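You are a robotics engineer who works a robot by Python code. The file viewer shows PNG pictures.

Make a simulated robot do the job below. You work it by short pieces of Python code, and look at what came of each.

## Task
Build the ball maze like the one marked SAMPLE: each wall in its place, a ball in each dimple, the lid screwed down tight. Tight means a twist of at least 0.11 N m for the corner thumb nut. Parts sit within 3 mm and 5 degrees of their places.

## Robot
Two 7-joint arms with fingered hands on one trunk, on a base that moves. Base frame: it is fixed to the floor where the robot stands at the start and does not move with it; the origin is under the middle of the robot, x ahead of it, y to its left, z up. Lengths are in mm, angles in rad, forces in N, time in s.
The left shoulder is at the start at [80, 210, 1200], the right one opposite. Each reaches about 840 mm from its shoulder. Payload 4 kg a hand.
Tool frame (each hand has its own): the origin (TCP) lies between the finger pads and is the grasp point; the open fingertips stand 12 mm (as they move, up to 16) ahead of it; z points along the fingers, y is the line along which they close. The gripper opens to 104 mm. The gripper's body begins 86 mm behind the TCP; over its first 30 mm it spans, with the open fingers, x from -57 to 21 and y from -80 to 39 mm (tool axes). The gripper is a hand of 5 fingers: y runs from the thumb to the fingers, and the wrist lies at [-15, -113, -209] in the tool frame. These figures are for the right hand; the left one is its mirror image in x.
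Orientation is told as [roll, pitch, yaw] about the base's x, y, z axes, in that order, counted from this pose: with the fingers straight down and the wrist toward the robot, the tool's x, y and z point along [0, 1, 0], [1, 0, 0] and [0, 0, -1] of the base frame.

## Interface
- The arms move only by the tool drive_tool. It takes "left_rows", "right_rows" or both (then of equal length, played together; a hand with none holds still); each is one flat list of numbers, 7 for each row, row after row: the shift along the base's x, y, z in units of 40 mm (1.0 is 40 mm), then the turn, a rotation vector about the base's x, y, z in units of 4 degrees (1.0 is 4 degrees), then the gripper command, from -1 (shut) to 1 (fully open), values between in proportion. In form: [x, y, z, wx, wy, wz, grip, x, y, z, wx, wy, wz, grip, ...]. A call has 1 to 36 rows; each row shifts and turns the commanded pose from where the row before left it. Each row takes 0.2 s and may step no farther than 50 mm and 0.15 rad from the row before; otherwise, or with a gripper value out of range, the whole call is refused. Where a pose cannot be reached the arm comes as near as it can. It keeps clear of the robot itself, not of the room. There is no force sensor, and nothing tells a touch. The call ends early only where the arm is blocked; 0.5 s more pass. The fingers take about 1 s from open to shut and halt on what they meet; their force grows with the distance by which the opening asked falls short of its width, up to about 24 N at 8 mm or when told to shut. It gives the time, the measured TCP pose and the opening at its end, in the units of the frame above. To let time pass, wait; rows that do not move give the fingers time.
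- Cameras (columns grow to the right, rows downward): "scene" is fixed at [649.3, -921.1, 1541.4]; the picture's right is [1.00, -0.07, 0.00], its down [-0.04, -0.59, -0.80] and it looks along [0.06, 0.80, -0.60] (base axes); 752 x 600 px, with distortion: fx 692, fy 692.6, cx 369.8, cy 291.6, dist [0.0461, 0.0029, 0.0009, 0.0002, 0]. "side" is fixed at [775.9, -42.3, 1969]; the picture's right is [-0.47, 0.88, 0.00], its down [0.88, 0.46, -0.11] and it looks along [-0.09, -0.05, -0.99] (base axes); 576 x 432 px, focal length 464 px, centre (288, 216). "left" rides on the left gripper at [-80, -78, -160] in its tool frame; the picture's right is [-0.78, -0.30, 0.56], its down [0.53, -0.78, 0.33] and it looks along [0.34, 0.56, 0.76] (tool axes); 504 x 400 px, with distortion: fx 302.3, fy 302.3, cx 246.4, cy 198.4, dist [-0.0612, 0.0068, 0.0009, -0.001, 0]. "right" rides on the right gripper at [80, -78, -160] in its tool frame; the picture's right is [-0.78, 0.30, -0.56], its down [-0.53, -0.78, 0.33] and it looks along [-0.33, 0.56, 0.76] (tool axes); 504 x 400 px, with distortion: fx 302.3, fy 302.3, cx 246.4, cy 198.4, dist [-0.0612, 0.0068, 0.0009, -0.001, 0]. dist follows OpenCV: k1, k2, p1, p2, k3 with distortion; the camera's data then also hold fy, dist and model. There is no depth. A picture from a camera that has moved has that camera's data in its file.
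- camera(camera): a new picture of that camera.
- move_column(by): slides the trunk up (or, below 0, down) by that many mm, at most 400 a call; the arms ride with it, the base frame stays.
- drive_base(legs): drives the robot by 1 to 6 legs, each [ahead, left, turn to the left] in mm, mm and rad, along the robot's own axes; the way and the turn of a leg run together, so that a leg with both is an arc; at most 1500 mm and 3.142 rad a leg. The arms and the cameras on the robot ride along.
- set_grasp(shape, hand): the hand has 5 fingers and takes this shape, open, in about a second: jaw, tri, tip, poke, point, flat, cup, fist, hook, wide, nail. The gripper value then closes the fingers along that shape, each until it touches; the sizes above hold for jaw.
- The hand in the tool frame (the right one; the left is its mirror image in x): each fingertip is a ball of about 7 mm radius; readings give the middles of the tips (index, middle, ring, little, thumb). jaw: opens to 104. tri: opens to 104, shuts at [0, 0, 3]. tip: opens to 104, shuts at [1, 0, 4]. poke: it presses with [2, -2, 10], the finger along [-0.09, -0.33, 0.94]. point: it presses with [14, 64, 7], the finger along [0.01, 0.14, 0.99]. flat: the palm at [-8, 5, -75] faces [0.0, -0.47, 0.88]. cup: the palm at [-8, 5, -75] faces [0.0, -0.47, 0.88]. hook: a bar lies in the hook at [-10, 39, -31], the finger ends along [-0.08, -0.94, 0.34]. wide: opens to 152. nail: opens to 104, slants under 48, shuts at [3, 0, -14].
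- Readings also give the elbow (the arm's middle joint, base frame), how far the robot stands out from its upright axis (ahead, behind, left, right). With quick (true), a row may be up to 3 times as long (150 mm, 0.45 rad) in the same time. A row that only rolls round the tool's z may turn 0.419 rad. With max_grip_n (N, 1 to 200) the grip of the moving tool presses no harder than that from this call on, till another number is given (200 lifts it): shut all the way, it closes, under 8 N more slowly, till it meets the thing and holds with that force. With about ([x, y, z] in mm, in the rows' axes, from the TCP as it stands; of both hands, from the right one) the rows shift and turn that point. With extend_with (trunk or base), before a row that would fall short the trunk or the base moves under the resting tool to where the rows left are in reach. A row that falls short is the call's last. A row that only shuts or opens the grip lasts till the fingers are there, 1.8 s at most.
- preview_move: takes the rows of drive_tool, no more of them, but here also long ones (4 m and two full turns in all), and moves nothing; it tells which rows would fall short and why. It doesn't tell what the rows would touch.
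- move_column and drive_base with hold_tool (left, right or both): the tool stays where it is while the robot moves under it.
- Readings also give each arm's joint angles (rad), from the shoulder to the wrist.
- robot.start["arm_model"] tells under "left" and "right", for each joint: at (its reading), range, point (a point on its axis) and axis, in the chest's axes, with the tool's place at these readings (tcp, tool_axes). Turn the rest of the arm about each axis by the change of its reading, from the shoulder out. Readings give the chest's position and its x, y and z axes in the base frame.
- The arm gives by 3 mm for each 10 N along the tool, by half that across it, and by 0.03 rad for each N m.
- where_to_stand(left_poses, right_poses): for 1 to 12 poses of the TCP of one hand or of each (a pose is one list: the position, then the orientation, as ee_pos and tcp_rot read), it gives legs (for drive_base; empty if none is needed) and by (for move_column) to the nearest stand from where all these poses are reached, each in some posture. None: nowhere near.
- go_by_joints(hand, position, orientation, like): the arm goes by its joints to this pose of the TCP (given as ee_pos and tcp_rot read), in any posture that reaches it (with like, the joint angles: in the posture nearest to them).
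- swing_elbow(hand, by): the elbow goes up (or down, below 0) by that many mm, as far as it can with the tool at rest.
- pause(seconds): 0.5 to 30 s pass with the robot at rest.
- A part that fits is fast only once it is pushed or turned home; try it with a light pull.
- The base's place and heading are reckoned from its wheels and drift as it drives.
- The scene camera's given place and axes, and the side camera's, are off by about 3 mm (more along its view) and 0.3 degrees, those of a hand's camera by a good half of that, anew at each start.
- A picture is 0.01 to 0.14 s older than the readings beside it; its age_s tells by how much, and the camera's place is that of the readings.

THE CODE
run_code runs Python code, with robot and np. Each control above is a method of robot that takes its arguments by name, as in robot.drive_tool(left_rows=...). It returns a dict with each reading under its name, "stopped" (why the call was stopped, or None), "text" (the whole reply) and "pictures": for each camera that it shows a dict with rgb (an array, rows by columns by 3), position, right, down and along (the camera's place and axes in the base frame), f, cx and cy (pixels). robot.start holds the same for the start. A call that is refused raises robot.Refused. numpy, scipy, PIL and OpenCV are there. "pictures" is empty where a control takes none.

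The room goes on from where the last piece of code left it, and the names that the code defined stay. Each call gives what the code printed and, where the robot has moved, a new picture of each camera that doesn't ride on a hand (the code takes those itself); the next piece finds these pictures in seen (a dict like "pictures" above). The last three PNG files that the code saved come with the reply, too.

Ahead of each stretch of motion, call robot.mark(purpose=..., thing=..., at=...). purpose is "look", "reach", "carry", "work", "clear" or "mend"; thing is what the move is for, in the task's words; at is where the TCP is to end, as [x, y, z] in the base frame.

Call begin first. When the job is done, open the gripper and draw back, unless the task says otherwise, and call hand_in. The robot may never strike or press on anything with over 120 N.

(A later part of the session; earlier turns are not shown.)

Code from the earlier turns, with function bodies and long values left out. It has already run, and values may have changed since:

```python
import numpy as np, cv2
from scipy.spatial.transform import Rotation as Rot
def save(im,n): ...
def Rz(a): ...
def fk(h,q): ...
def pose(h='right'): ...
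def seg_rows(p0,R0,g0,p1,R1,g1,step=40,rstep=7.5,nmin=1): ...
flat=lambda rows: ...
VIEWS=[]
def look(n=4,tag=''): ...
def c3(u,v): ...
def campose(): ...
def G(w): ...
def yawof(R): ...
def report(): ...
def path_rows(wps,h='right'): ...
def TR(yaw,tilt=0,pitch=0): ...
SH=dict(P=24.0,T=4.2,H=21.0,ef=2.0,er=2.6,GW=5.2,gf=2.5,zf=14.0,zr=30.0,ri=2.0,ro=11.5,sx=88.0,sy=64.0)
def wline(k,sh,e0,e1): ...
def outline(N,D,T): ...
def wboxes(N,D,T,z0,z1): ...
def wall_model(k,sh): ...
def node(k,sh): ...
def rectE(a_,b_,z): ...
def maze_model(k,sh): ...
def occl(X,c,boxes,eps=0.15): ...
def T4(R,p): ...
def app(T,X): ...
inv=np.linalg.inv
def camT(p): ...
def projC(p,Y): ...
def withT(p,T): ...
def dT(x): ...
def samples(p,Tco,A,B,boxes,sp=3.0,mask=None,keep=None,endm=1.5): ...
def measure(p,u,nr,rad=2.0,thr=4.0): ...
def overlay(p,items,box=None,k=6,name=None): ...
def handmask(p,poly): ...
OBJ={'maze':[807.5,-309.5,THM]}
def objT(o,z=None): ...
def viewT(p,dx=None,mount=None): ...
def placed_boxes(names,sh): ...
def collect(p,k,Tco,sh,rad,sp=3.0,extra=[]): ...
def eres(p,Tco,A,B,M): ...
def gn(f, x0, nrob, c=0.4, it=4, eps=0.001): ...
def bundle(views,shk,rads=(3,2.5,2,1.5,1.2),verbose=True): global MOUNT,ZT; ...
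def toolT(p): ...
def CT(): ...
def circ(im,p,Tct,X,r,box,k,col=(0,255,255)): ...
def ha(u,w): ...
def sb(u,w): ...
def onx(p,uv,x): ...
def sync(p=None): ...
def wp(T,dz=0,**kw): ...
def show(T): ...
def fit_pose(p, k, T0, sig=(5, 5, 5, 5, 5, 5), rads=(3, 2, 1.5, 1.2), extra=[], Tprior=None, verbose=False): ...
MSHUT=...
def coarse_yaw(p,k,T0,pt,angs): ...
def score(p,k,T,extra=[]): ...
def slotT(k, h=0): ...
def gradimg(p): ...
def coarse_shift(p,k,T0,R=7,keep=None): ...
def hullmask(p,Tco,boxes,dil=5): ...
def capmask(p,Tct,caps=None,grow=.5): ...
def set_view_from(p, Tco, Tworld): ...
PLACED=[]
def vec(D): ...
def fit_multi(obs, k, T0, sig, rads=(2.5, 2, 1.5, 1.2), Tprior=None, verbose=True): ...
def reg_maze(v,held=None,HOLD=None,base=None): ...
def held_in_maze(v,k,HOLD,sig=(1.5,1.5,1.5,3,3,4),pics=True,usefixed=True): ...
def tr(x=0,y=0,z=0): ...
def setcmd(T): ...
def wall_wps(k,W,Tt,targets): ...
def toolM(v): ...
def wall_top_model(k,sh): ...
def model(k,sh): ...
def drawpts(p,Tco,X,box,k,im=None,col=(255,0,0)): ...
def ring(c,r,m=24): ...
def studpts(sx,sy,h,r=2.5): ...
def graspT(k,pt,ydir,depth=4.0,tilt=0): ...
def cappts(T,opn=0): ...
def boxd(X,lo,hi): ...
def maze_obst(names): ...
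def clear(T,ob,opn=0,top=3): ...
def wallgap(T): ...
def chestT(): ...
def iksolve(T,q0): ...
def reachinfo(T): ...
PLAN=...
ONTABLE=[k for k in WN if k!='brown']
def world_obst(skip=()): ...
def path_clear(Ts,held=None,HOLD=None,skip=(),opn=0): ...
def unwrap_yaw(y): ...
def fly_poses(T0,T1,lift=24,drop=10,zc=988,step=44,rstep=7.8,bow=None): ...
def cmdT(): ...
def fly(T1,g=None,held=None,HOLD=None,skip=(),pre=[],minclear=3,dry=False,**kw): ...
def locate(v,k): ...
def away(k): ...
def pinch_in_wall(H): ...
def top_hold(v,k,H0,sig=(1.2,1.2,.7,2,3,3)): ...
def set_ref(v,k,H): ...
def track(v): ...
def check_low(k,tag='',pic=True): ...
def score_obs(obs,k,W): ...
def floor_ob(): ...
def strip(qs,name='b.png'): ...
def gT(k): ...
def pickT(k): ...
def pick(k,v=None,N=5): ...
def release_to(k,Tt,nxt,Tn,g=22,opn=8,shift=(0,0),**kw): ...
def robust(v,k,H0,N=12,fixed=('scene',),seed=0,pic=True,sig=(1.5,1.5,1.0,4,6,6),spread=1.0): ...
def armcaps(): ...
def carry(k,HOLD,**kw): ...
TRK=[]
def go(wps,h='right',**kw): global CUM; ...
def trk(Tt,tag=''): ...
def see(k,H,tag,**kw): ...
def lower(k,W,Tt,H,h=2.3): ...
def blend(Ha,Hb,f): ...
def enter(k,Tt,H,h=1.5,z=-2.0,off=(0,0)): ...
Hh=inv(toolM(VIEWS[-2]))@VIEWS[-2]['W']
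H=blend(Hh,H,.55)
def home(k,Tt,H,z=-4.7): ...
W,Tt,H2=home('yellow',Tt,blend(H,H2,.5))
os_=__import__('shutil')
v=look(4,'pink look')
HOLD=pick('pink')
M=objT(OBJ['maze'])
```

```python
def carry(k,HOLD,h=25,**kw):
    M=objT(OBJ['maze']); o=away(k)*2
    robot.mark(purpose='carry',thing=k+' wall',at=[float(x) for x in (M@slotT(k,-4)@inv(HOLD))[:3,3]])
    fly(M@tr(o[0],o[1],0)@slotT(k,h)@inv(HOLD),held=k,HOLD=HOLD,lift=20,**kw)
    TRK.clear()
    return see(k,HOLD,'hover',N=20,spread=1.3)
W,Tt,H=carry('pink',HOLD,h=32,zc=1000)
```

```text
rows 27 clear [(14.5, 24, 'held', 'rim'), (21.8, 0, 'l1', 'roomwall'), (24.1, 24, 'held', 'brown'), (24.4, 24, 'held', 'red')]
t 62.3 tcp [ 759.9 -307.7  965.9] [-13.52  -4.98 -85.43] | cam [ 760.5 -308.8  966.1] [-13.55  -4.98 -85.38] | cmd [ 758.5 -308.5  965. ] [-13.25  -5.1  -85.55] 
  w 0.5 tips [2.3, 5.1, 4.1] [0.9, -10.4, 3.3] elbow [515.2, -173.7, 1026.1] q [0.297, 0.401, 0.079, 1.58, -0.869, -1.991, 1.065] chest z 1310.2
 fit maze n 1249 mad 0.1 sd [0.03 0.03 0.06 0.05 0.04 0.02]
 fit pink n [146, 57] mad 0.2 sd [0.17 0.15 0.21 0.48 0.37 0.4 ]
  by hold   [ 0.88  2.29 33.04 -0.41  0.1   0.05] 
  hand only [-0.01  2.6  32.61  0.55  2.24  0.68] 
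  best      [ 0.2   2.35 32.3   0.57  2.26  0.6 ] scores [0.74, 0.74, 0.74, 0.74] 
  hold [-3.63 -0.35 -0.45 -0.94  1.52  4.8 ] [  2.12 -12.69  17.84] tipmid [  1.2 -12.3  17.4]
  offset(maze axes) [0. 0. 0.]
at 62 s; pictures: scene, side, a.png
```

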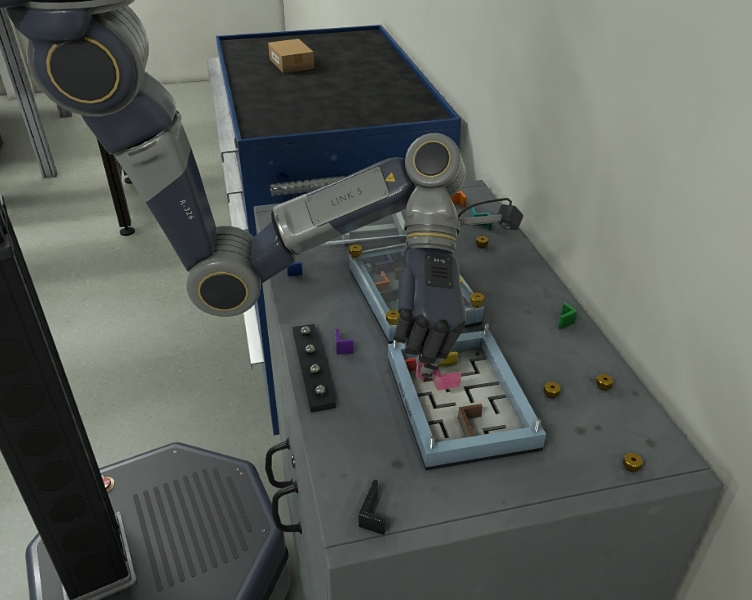

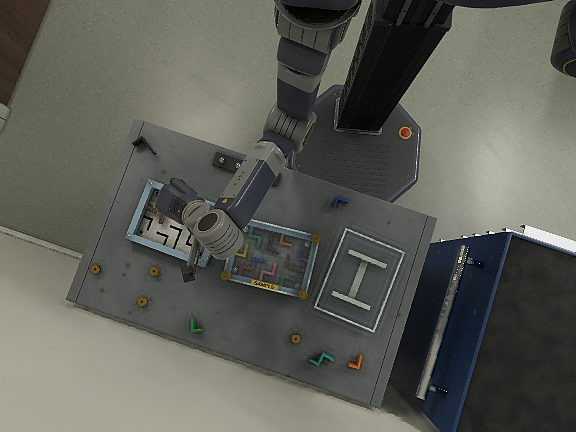

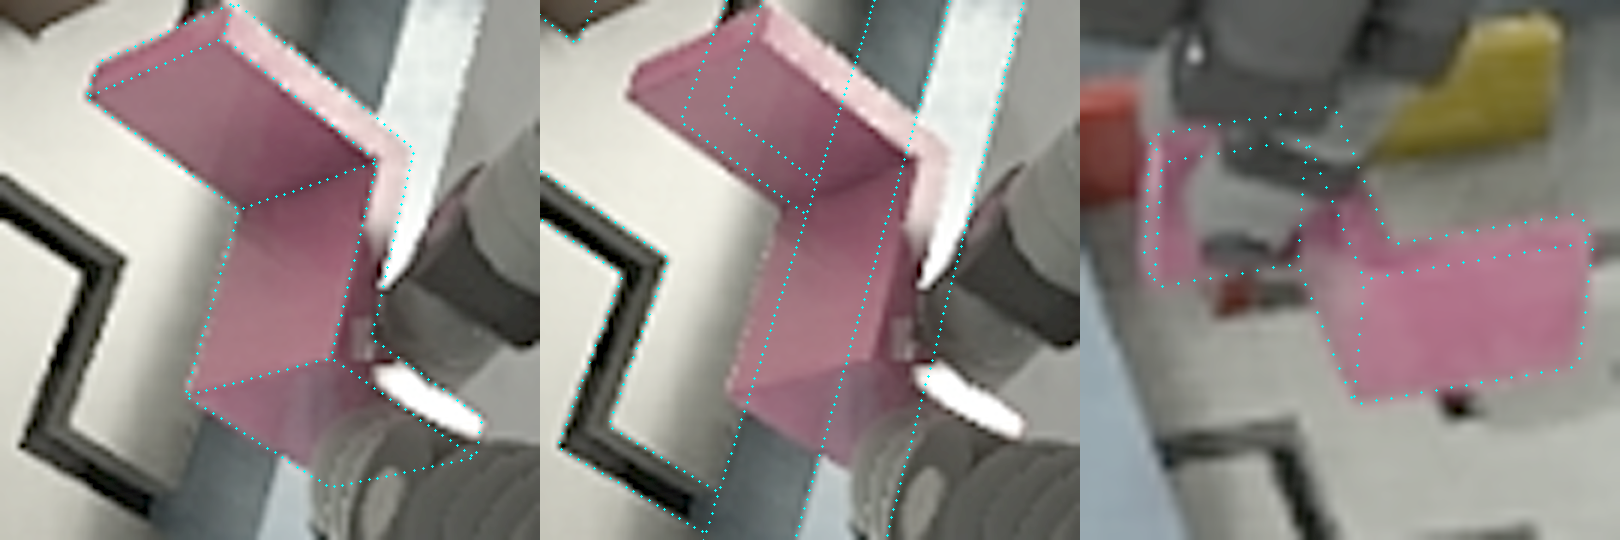

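```python
Hh=H
W,Tt,H=lower('pink',W,Tt,H,h=2.8)
```

```text
t 63.5 tcp [ 756.1 -306.6  937.8] [-13.64  -7.16 -85.77] | cam [ 756.9 -307.2  936.9] [-13.74  -7.33 -85.71] | cmd [ 757.3 -308.4  936.9] [-14.11  -7.3  -86.02] 
  w 1.2 tips [0.8, 5.0, 3.7] [1.0, -9.9, 1.6] elbow [498.4, -178.0, 1023.0] q [0.276, 0.349, 0.072, 1.524, -0.874, -1.932, 1.169] chest z 1310.2
 fit maze n 1266 mad 0.12 sd [0.03 0.03 0.05 0.04 0.03 0.02]
 fit pink n [145, 58] mad 0.18 sd [0.18 0.15 0.21 0.44 0.41 0.41]
  by hold   [-0.29 -0.1   4.09  0.44 -0.13  0.25] 
  hand only [-0.26  0.05  4.5   0.74  1.2  -0.88] 
  best      [-0.05 -0.13  4.23  0.79  1.26 -0.97] scores [0.72, 0.72, 0.72, 0.72] 
  hold [-3.39 -0.35 -0.32 -0.67  2.9   3.56] [  1.72 -12.52  17.82] tipmid [  0.8 -12.6  18.6]
  offset(maze axes) [-0.28 -0.75  1.19]
at 64 s; pictures: scene, side, a.png
```

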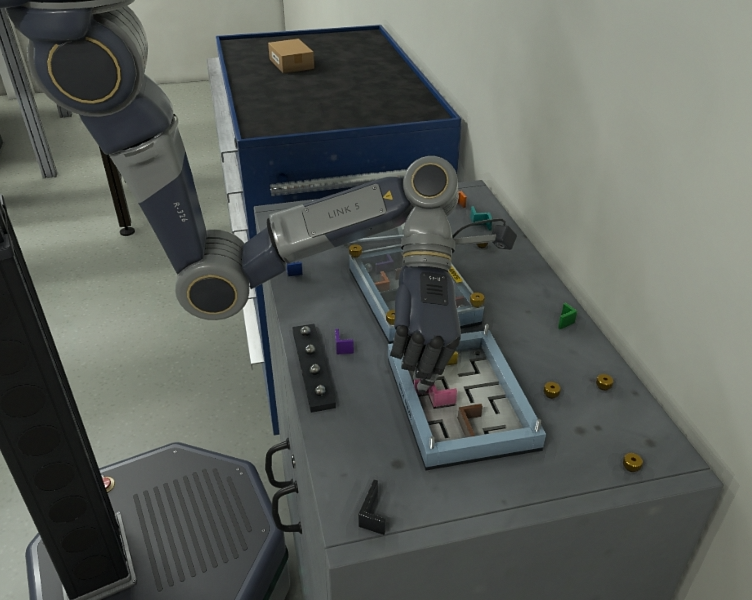

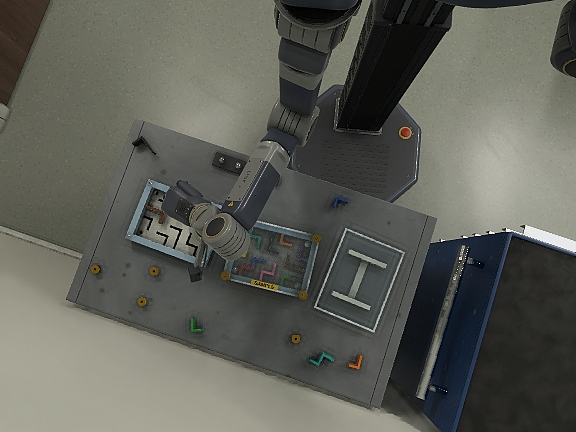

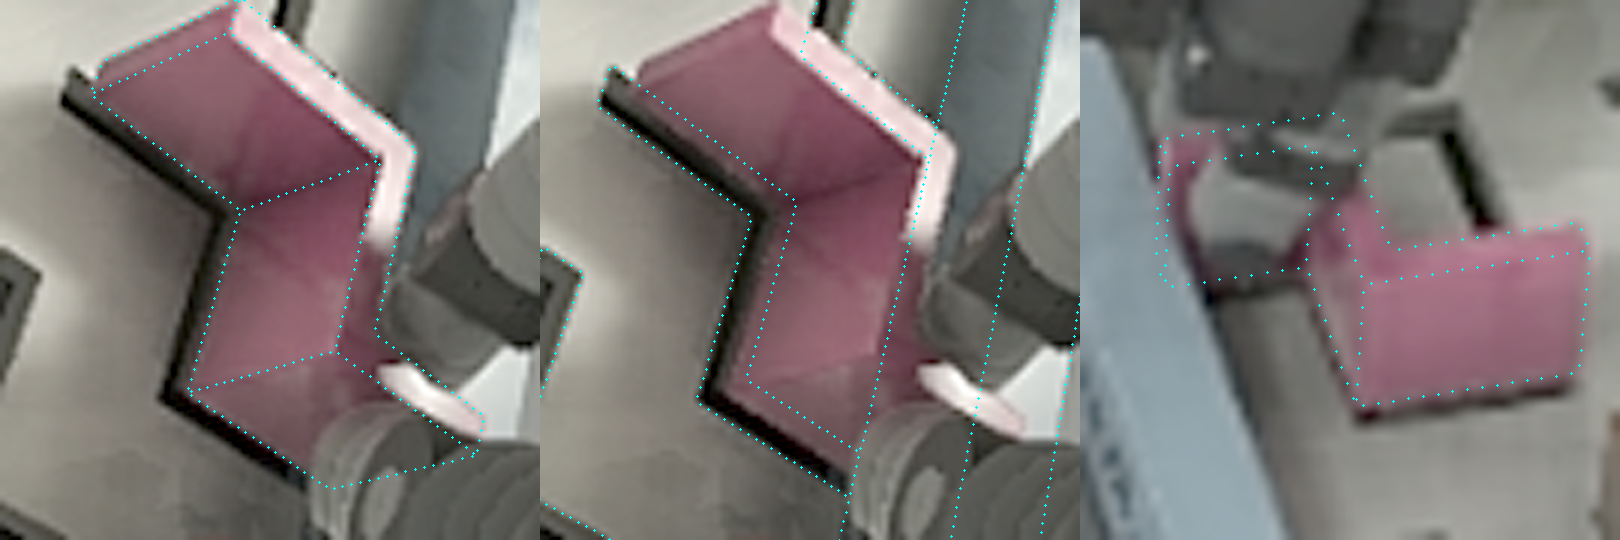

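```python
H=blend(Hh,H,.85)
W,Tt,H2=enter('pink',Tt,H,h=2.0,z=-1.8)
```

```text
t 64.6 tcp [ 756.8 -308.1  933.8] [-14.5   -8.14 -84.91] | cam [ 757.5 -307.8  933. ] [-14.67  -8.18 -84.76] | cmd [ 756.9 -308.   932.3] [-14.35  -8.49 -84.94] 
  w 1.3 tips [1.1, 5.1, 4.8] [1.0, -9.9, 1.6] elbow [500.8, -173.9, 1024.3] q [0.276, 0.344, 0.066, 1.506, -0.885, -1.922, 1.168] chest z 1310.2
 fit maze n 1298 mad 0.11 sd [0.03 0.03 0.04 0.04 0.03 0.02]
 fit pink n [151, 58] mad 0.21 sd [0.19 0.14 0.2  0.42 0.45 0.41]
  by hold   [ 0.9  -0.57 -0.74 -0.28  0.29 -0.  ] 
  hand only [ 1.7   0.21  0.82  0.98  1.   -3.14] 
  best      [ 1.78  0.14  0.73  0.95  1.01 -3.18] scores [0.72, 0.72, 0.72, 0.71] 
  hold [-2.54  0.43  1.09  0.43  3.44  0.54] [  1.42 -12.83  16.63] tipmid [  0.7 -12.9  16.8]
  offset(maze axes) [ 0.73 -1.22  2.3 ]
at 65 s; pictures: scene, side, a.png
```

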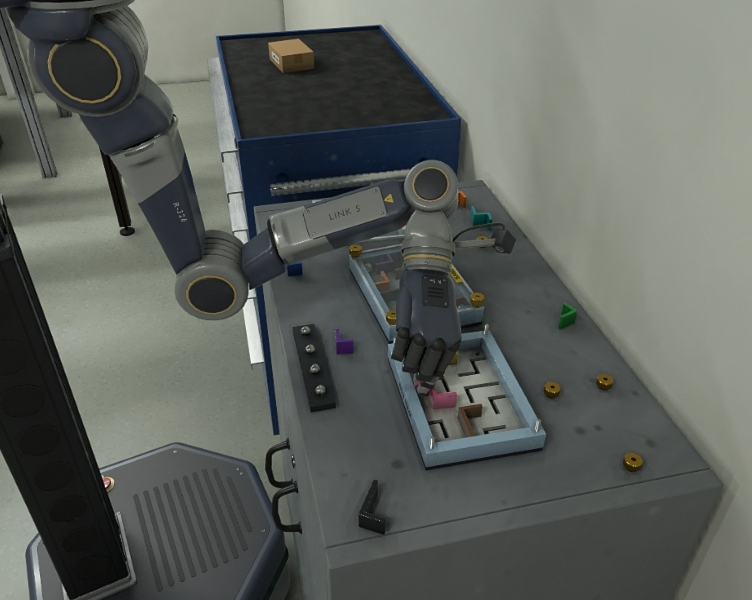

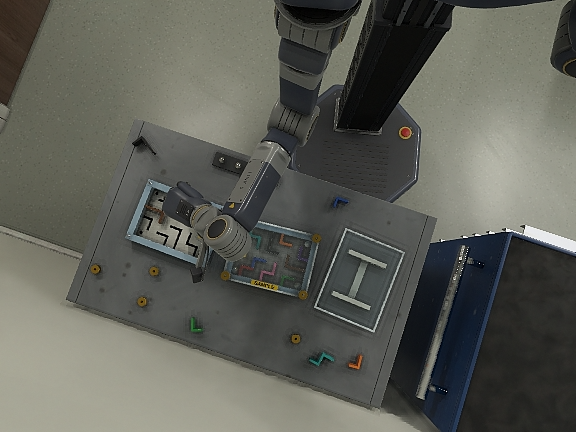

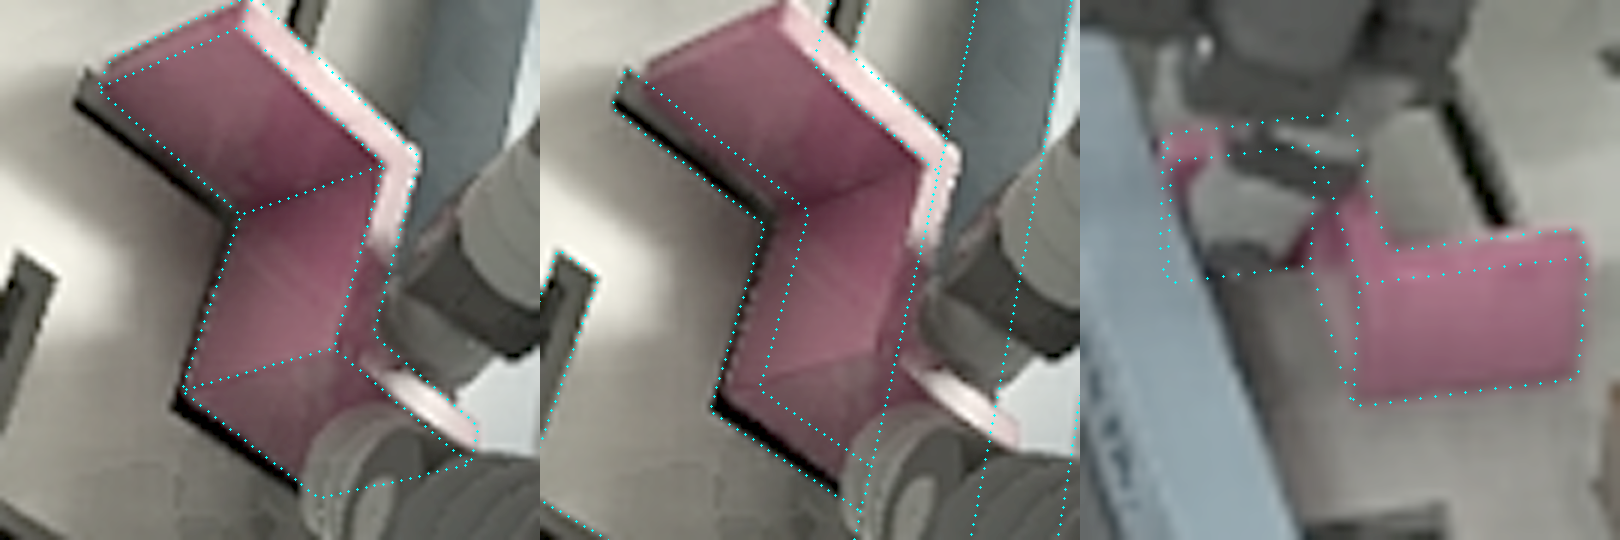

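```python
robot.mark(purpose='mend',thing='pink wall',at=[757,-307,936])
Hn=H2@tr(0,0,-.8)
w_=wall_wps('pink',Tt@Hn,Tt,[(0,0.1,2.0,5)]); go([wp(tr(0,0,2.2)@cmdT())]+w_+[dict()]); report()
W,Tt,H=see('pink',Hn,'up')
```

```text
t 65.5 tcp [ 757.9 -305.6  933. ] [-15.3   -9.05 -81.76] | cam [ 758.3 -307.6  933.4] [-15.31  -9.04 -81.74] | cmd [ 756.8 -307.6  935.7] [-15.59  -9.23 -81.58] 
  w 1.5 tips [1.6, 6.0, 4.3] [0.1, -9.6, 1.7] elbow [493.8, -176.6, 1018.6] q [0.269, 0.328, 0.049, 1.52, -0.897, -1.902, 1.136] chest z 1310.1
 fit maze n 1284 mad 0.08 sd [0.04 0.03 0.04 0.04 0.03 0.02]
 fit pink n [139, 58] mad 0.22 sd [0.25 0.19 0.23 0.46 0.51 0.51]
  by hold   [-0.27  0.32 -0.03  0.17  0.17 -0.15] 
  hand only [-0.57 -0.12  0.23 -0.17  1.04 -0.2 ] 
  best      [-0.24 -0.38 -0.11 -0.06  1.13 -0.17] scores [0.65, 0.65, 0.65, 0.65] 
  hold [-2.55 -0.25  0.2   0.2   4.4   0.52] [  1.1  -12.2   17.49] tipmid [  0.9 -12.4  18. ]
  offset(maze axes) [ 0.49 -1.07  0.23]
at 66 s; pictures: scene, side, a.png
```

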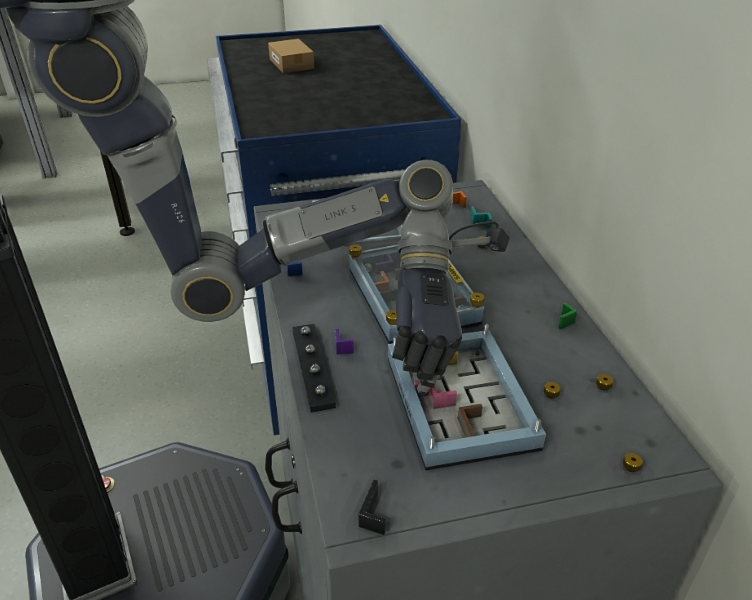

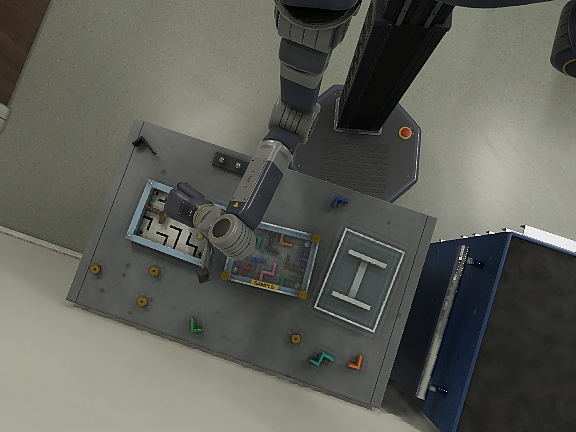

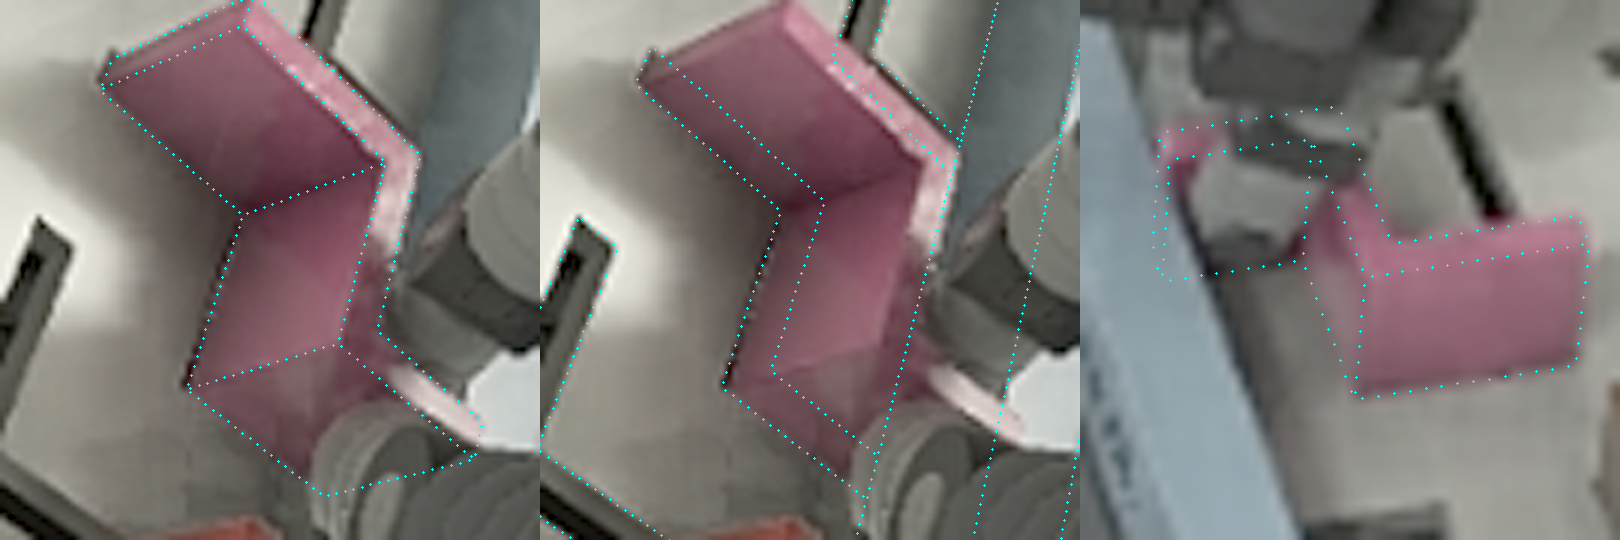

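```python
robot.mark(purpose='carry',thing='pink wall',at=[757,-307,930])
Hm=blend(Hn,H,.5)
go(wall_wps('pink',Tt@Hm,Tt,[(-0.05,0.05,-2.2,1.2)])); report()
W,Tt,H2=see('pink',H,'in')
```

```text
t 66.2 tcp [ 757.6 -305.7  932.4] [-15.47  -9.45 -81.76] | cam [ 757.8 -307.8  931.3] [-15.5   -9.62 -81.64] | cmd [ 757.  -307.4  931.5] [-15.49  -9.71 -81.58] 
  w 1.8 tips [0.2, 4.9, 4.6] [0.1, -9.6, 1.7] elbow [493.8, -174.8, 1020.9] q [0.267, 0.325, 0.045, 1.513, -0.904, -1.901, 1.143] chest z 1310.2
 fit maze n 1284 mad 0.09 sd [0.04 0.03 0.04 0.04 0.03 0.02]
 fit pink n [108, 37] mad 0.18 sd [0.39 0.28 0.33 0.6  0.72 0.61]
  by hold   [ 0.08 -0.46 -1.11 -0.22  0.54 -0.16] 
  hand only [-0.33 -0.3  -0.67 -0.34  0.87  0.3 ] 
  best      [-0.41 -0.23 -0.68 -0.19  1.11  0.01] scores [0.71, 0.71, 0.71, 0.71] 
  hold [-3.01 -0.03  0.66  0.23  4.97  0.69] [  1.39 -12.42  17.09] tipmid [  0.6 -13.4  17.6]
  offset(maze axes) [ 0.59 -1.2   1.38]
at 66 s; pictures: scene, side, a.png
```

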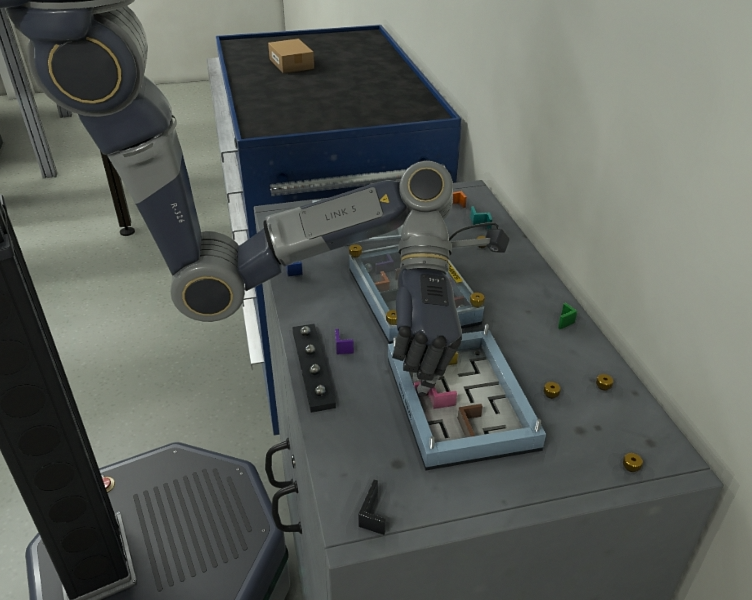

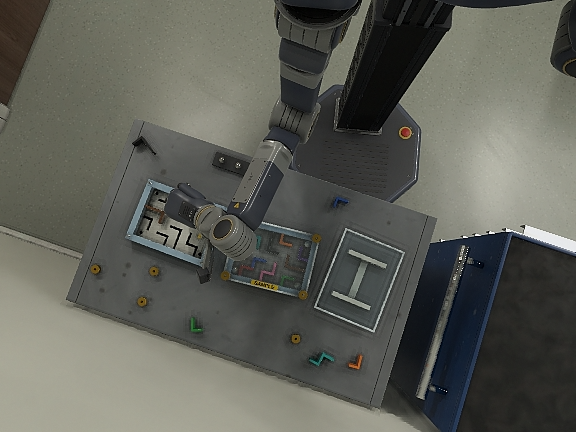

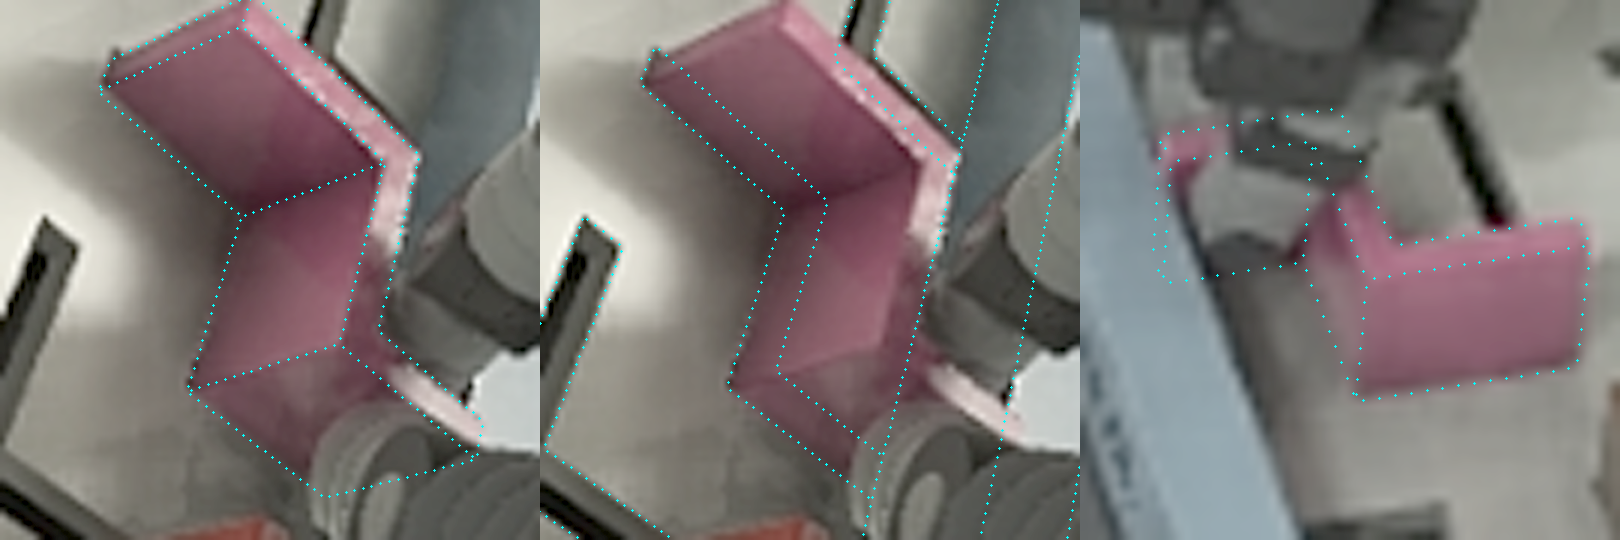

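```python
robot.mark(purpose='work',thing='pink wall',at=[757,-307,929])
Hm=blend(H,H2,.6)
go(wall_wps('pink',Tt@Hm,Tt,[(0.3,0.1,-1.2,1.2),(0.1,0,-3.0,1.2)])); report()
W,Tt,H2=see('pink',H2,'in')
```

```text
t 67.1 tcp [ 758.5 -306.1  930.5] [-15.3  -10.77 -81.25] | cam [ 758.  -307.2  928.6] [-15.28 -10.69 -81.2 ] | cmd [ 757.2 -307.5  930.5] [-15.4  -10.53 -81.68] 
  w 2.5 tips [0.2, 4.9, 4.6] [0.1, -9.6, 1.7] elbow [487.5, -174.3, 1015.5] q [0.262, 0.312, 0.038, 1.51, -0.916, -1.885, 1.162] chest z 1310.2
 fit maze n 1272 mad 0.09 sd [0.04 0.03 0.04 0.04 0.03 0.02]
 fit pink n [103, 38] mad 0.17 sd [0.42 0.29 0.35 0.64 0.75 0.65]
  by hold   [-0.09  0.02 -3.44  0.08 -0.01  0.51] 
  hand only [-0.31  0.19 -3.18 -0.34 -1.55  0.51] 
  best      [ 0.03 -0.08 -3.46 -0.21 -1.29  0.72] scores [0.71, 0.71, 0.71, 0.71] 
  hold [-2.89 -0.13  0.64 -0.05  3.69  0.92] [  1.6  -12.42  17.01] tipmid [  0.9 -13.4  17.5]
  offset(maze axes) [ 0.61 -1.28  0.77]
at 67 s; pictures: scene, side, a.png
```

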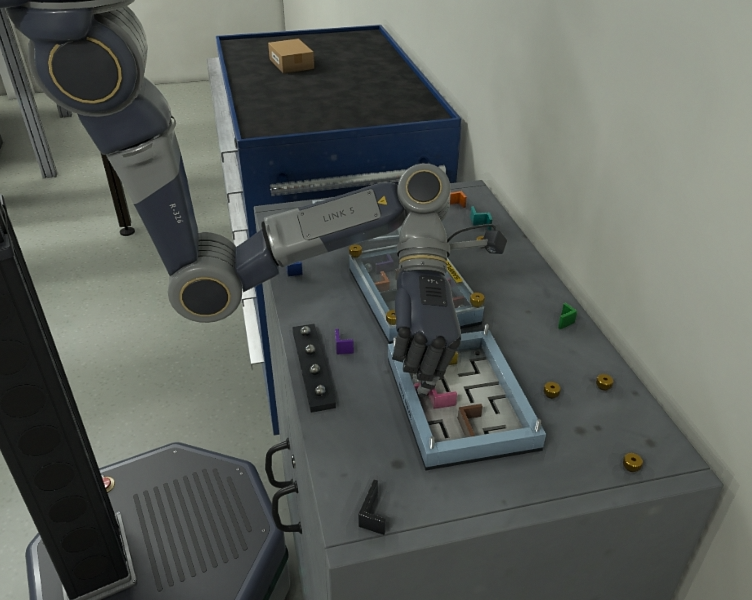

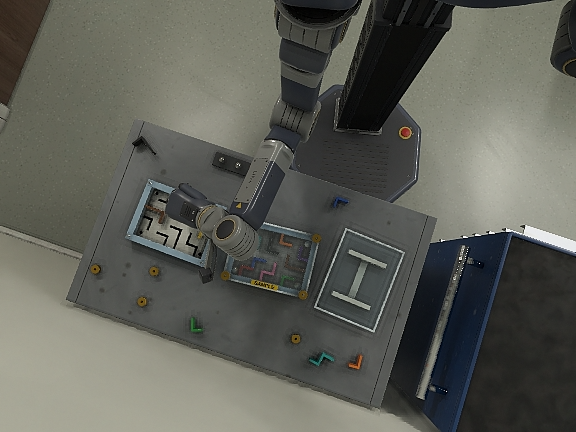

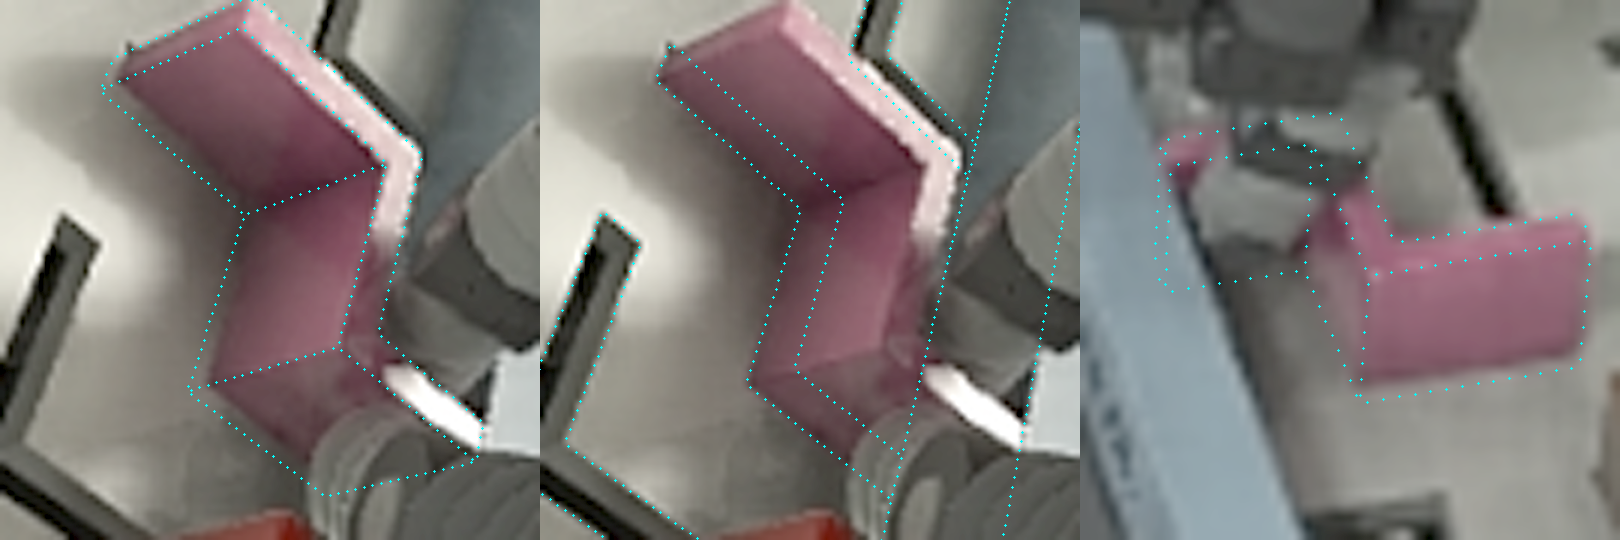

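```python
def release_to(k,Tt,nxt,Tn,g=22,opn=8,press=0,hover=18,**kw):
    M=objT(OBJ['maze']); setcmd(M@Tt)
    if press>0: go([wp(tr(0,0,-press)@cmdT())],check=False)
    robot.mark(purpose='clear',thing=k+' wall',at=[float(x) for x in cmdT()[:3,3]+[0,0,24]])
    go([dict(g=G(opn))]); PLACED.append(k)
    robot.mark(purpose='reach',thing=nxt,at=[float(x) for x in Tn[:3,3]])
    fly(tr(0,0,hover)@Tn,G(g),**kw)
ROFF=Rot.from_rotvec([-7,0,2],degrees=True).as_matrix(); PC=np.array([1.2,-2.8,3.4])
print(wallgap(pickT('green')),yawof(pickT('green')))
release_to('pink',Tt,'green wall',pickT('green'),press=1.2)
v=look(4,'green look'); overlay(v,[(inv(viewT(v))@objT(OBJ['green']),model('green',SH))],(120,150,330,350),5,'b.png');
```

```text
(30, 'cam') -66.74351998927214
rows 11 clear [(8.9, 8, 'thumbtip', 'green'), (26.5, 8, 'thumbtip', 'table'), (30.1, 7, 'cam', 'roomwall'), (33.9, 0, 'thumbtip', 'red')]
t 71.5 tcp [ 987.  -174.1  937. ] [ 18.51  -5.79 -66.58] | cam [ 989.  -173.9  937.3] [ 18.33  -5.85 -66.56] | cmd [ 987.  -174.7  939.3] [ 18.22  -6.03 -66.74] 
  w 20.5 tips [1.0, 18.0, 4.9] [0.3, -19.0, 3.7] elbow [572.2, -144.2, 1055.5] q [0.143, 0.634, 0.028, 1.086, -0.707, -1.293, 1.517] chest z 1310.2
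at 72 s; pictures: scene, side, b.png
```

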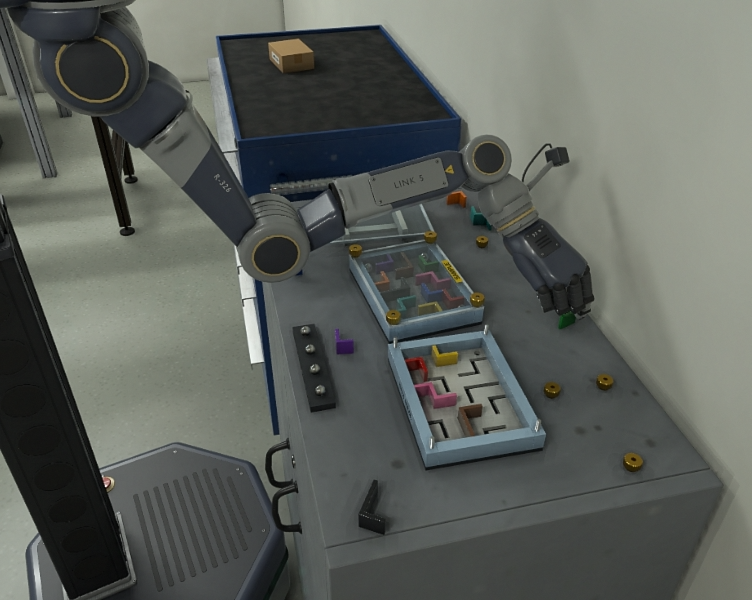

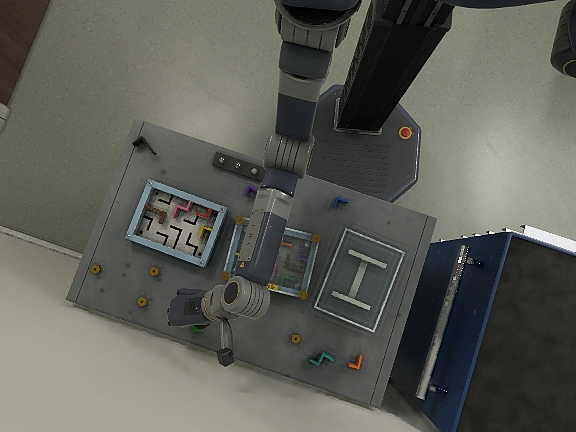

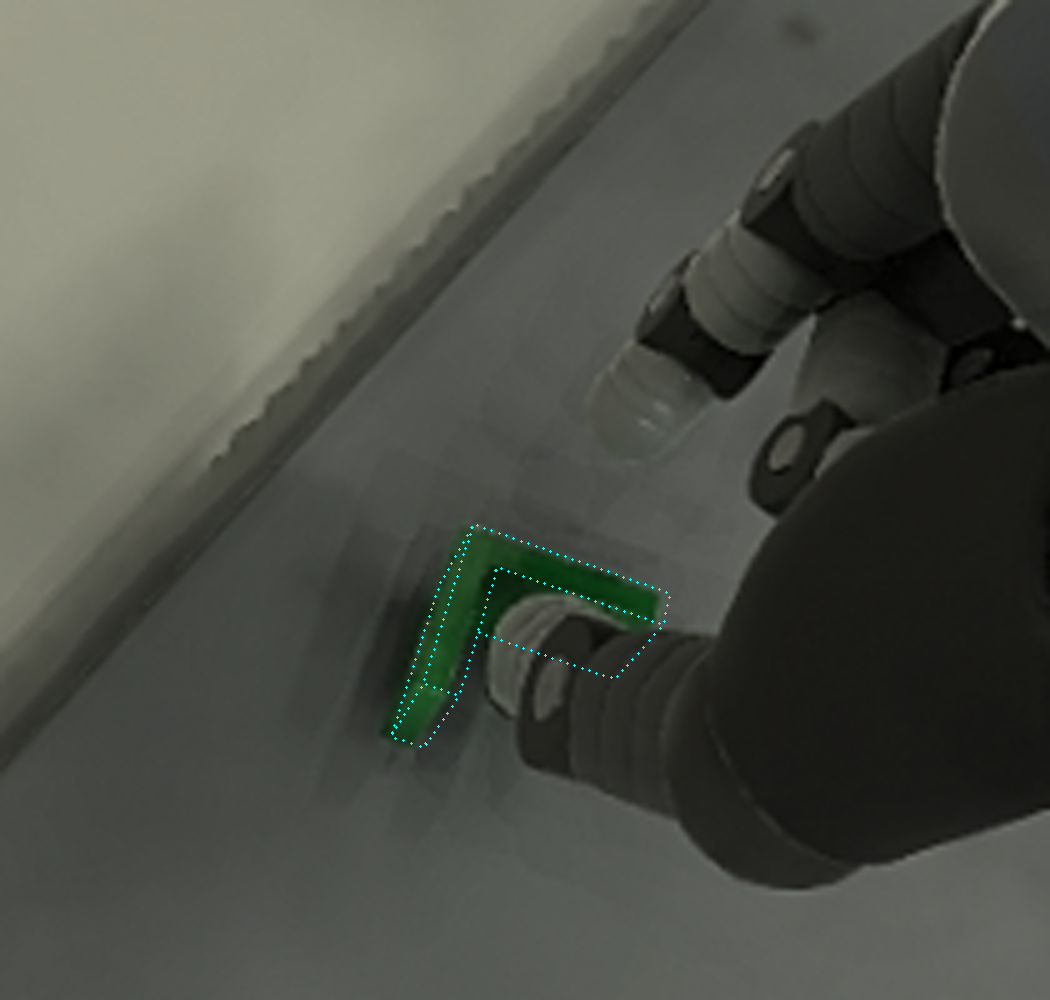

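```python
PLAN['green']=((14.5,0),90,18)
def pick(k,N=5,gw=0):
    v=look(4,k+' pre')
    T=locate(v,k); Wk=objT(OBJ[k]); setcmd(Wk@inv(T)@inv(CT()))
    go([wp(Wk@gT(k),step=10)])
    v=look(4,k+' at'); T=locate(v,k); Tt=inv(T)@inv(CT()); e=app(Tt,PC)-app(gT(k),PC); print(' pinch centre error',e.round(2))
    im1=overlay(v,[(T,model(k,SH))],(160,175,300,315),5)
    setcmd(Wk@Tt)
    if np.abs(e).max()>4: save(im1,'a.png'); raise RuntimeError('far off')
    wps=[wp(Wk@gT(k))] if np.abs(e).max()>1.4 else []
    go(wps+[dict(g=G(gw))],max_grip_n=N); report()
    v=look(4,k+' shut'); v['mask']=MSHUT; T0=inv(CT())@inv(gT(k)); res=[]; c=app(gT(k),PC)
    for a_ in(-10,-5,0,5,10):
        T=fit_pose(v,k,coarse_shift(v,k,T0@tr(*c)@T4(Rz(a_),[0,0,0])@tr(*-c),3),sig=(3,3,1,3,3,8),Tprior=T0); res.append((score(v,k,T),T))
    sc,T=max(res,key=lambda z:z[0]); H=CT()@T
    print(' hold vs plan',vec(gT(k)@H).round(2),'score',round(sc,2),pinch_in_wall(H))
    save(np.hstack([im1,overlay(v,[(T,model(k,SH))],(160,175,300,315),5)]),'b.png')
    ONTABLE.remove(k); return H
HOLD=pick('green',N=7,gw=2.5)
```

```text
fit green n 72 mad 0.22 sd [0.19 0.41 0.81 0.2  0.19 0.59]
 off from map [-1.13 -0.45 -0.11 -0.01 -0.02 -0.4 ]
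 fit green n 95 mad 0.24 sd [0.17 0.44 0.75 0.2  0.19 0.4 ]
 off from map [ 0.29  2.03 -0.16 -0.01  0.04 -0.01]
 pinch centre error [ 0.79 -0.86  0.42]
t 73.8 tcp [ 984.5 -174.5  922.5] [ 18.16  -5.96 -67.38] | cam [ 985.3 -177.   921.8] [ 18.05  -6.04 -67.51] | cmd [ 984.5 -175.   921.7] [ 18.    -6.1  -67.46] 
  w 7.7 tips [1.0, 8.6, 2.9] [0.4, -7.9, 1.6] elbow [573.4, -146.7, 1053.3] q [0.141, 0.618, 0.028, 1.054, -0.723, -1.272, 1.56] chest z 1310.1
 hold vs plan [-0.96  1.85  0.12  1.68  0.66  2.98] score 0.68 [15.16 -2.14 17.63]
at 74 s; pictures: scene, side, b.png
```

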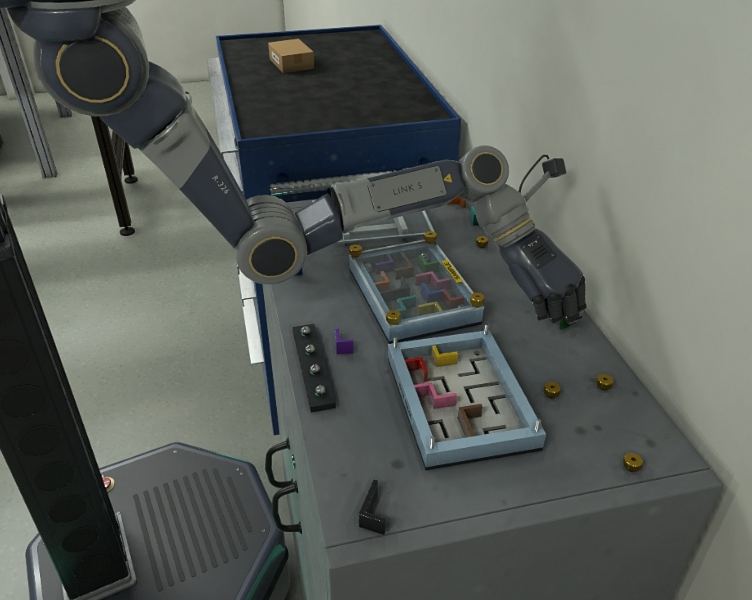

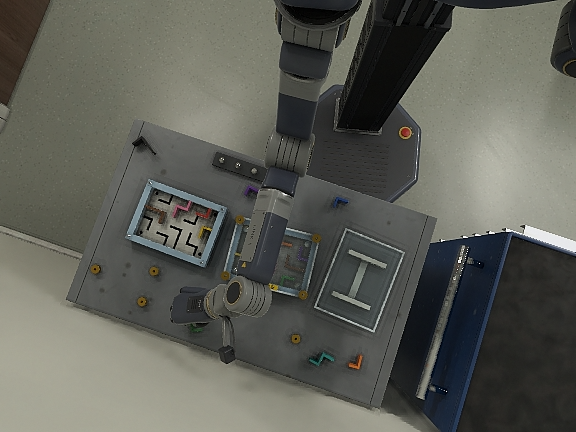

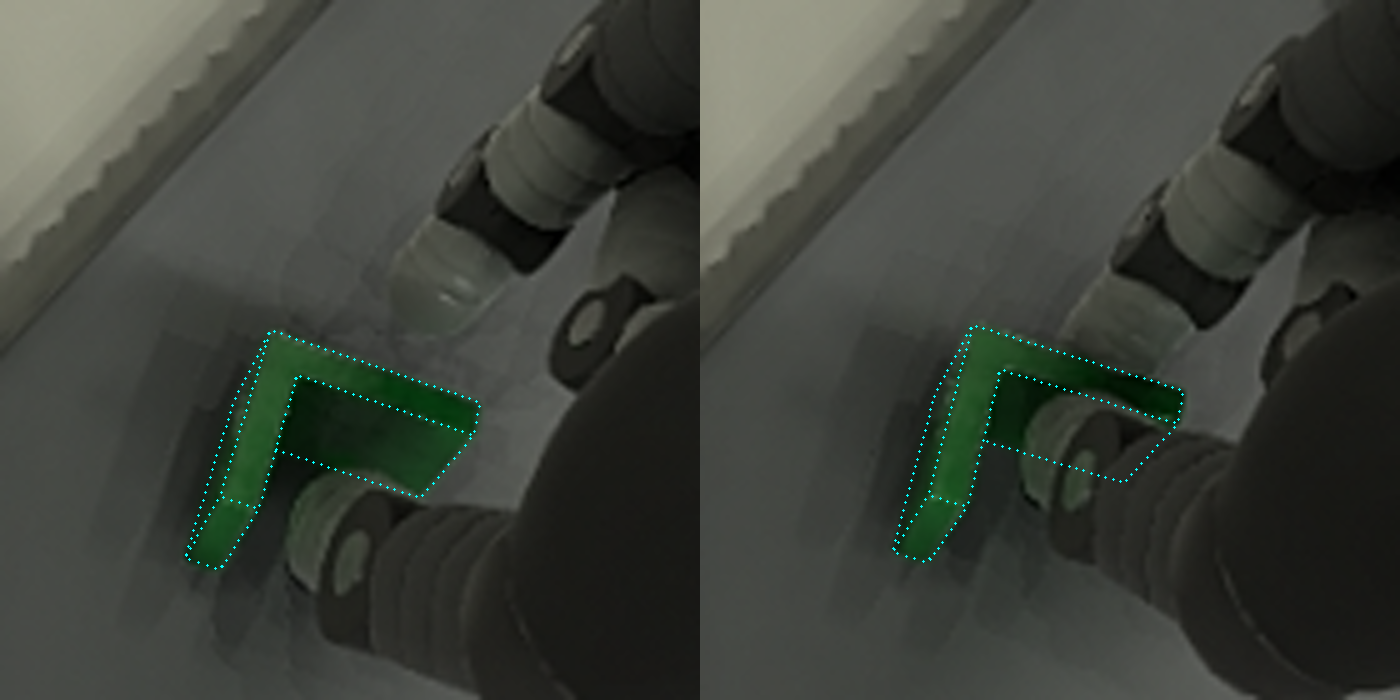

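```python
M=objT(OBJ['maze']); robot.mark(purpose='carry',thing='green wall',at=[float(x) for x in (M@slotT('green',-4)@inv(HOLD))[:3,3]])
go([dict(),wp(tr(0,0,7)@cmdT()),wp(tr(0,0,20)@cmdT())]); report()
v=look(4,'green lift'); v['mask']=MSHUT; T0=inv(CT())@HOLD; T=fit_pose(v,'green',coarse_shift(v,'green',T0,3),sig=(2,2,.7,3,3,8),Tprior=T0,verbose=True); HOLD=CT()@T
print(vec(gT('green')@HOLD).round(2)); strip(VIEWS[-2:])
```

```text
t 75.0 tcp [ 986.6 -172.9  941.9] [ 18.16  -5.96 -67.38] | cam [ 985.3 -173.9  941.7] [ 18.17  -5.93 -67.38] | cmd [ 984.5 -175.   941.7] [ 18.    -6.1  -67.46] 
  w 7.3 tips [1.0, 8.6, 2.9] [0.4, -7.9, 1.6] elbow [572.6, -145.7, 1057.3] q [0.136, 0.632, 0.031, 1.101, -0.714, -1.319, 1.518] chest z 1310.1
 fit green n 91 mad 0.15 sd [0.2  0.36 0.65 0.7  0.46 0.45]
[-0.84  2.38  0.09  2.54 -0.12  1.73]
at 75 s; pictures: scene, side, b.png
```

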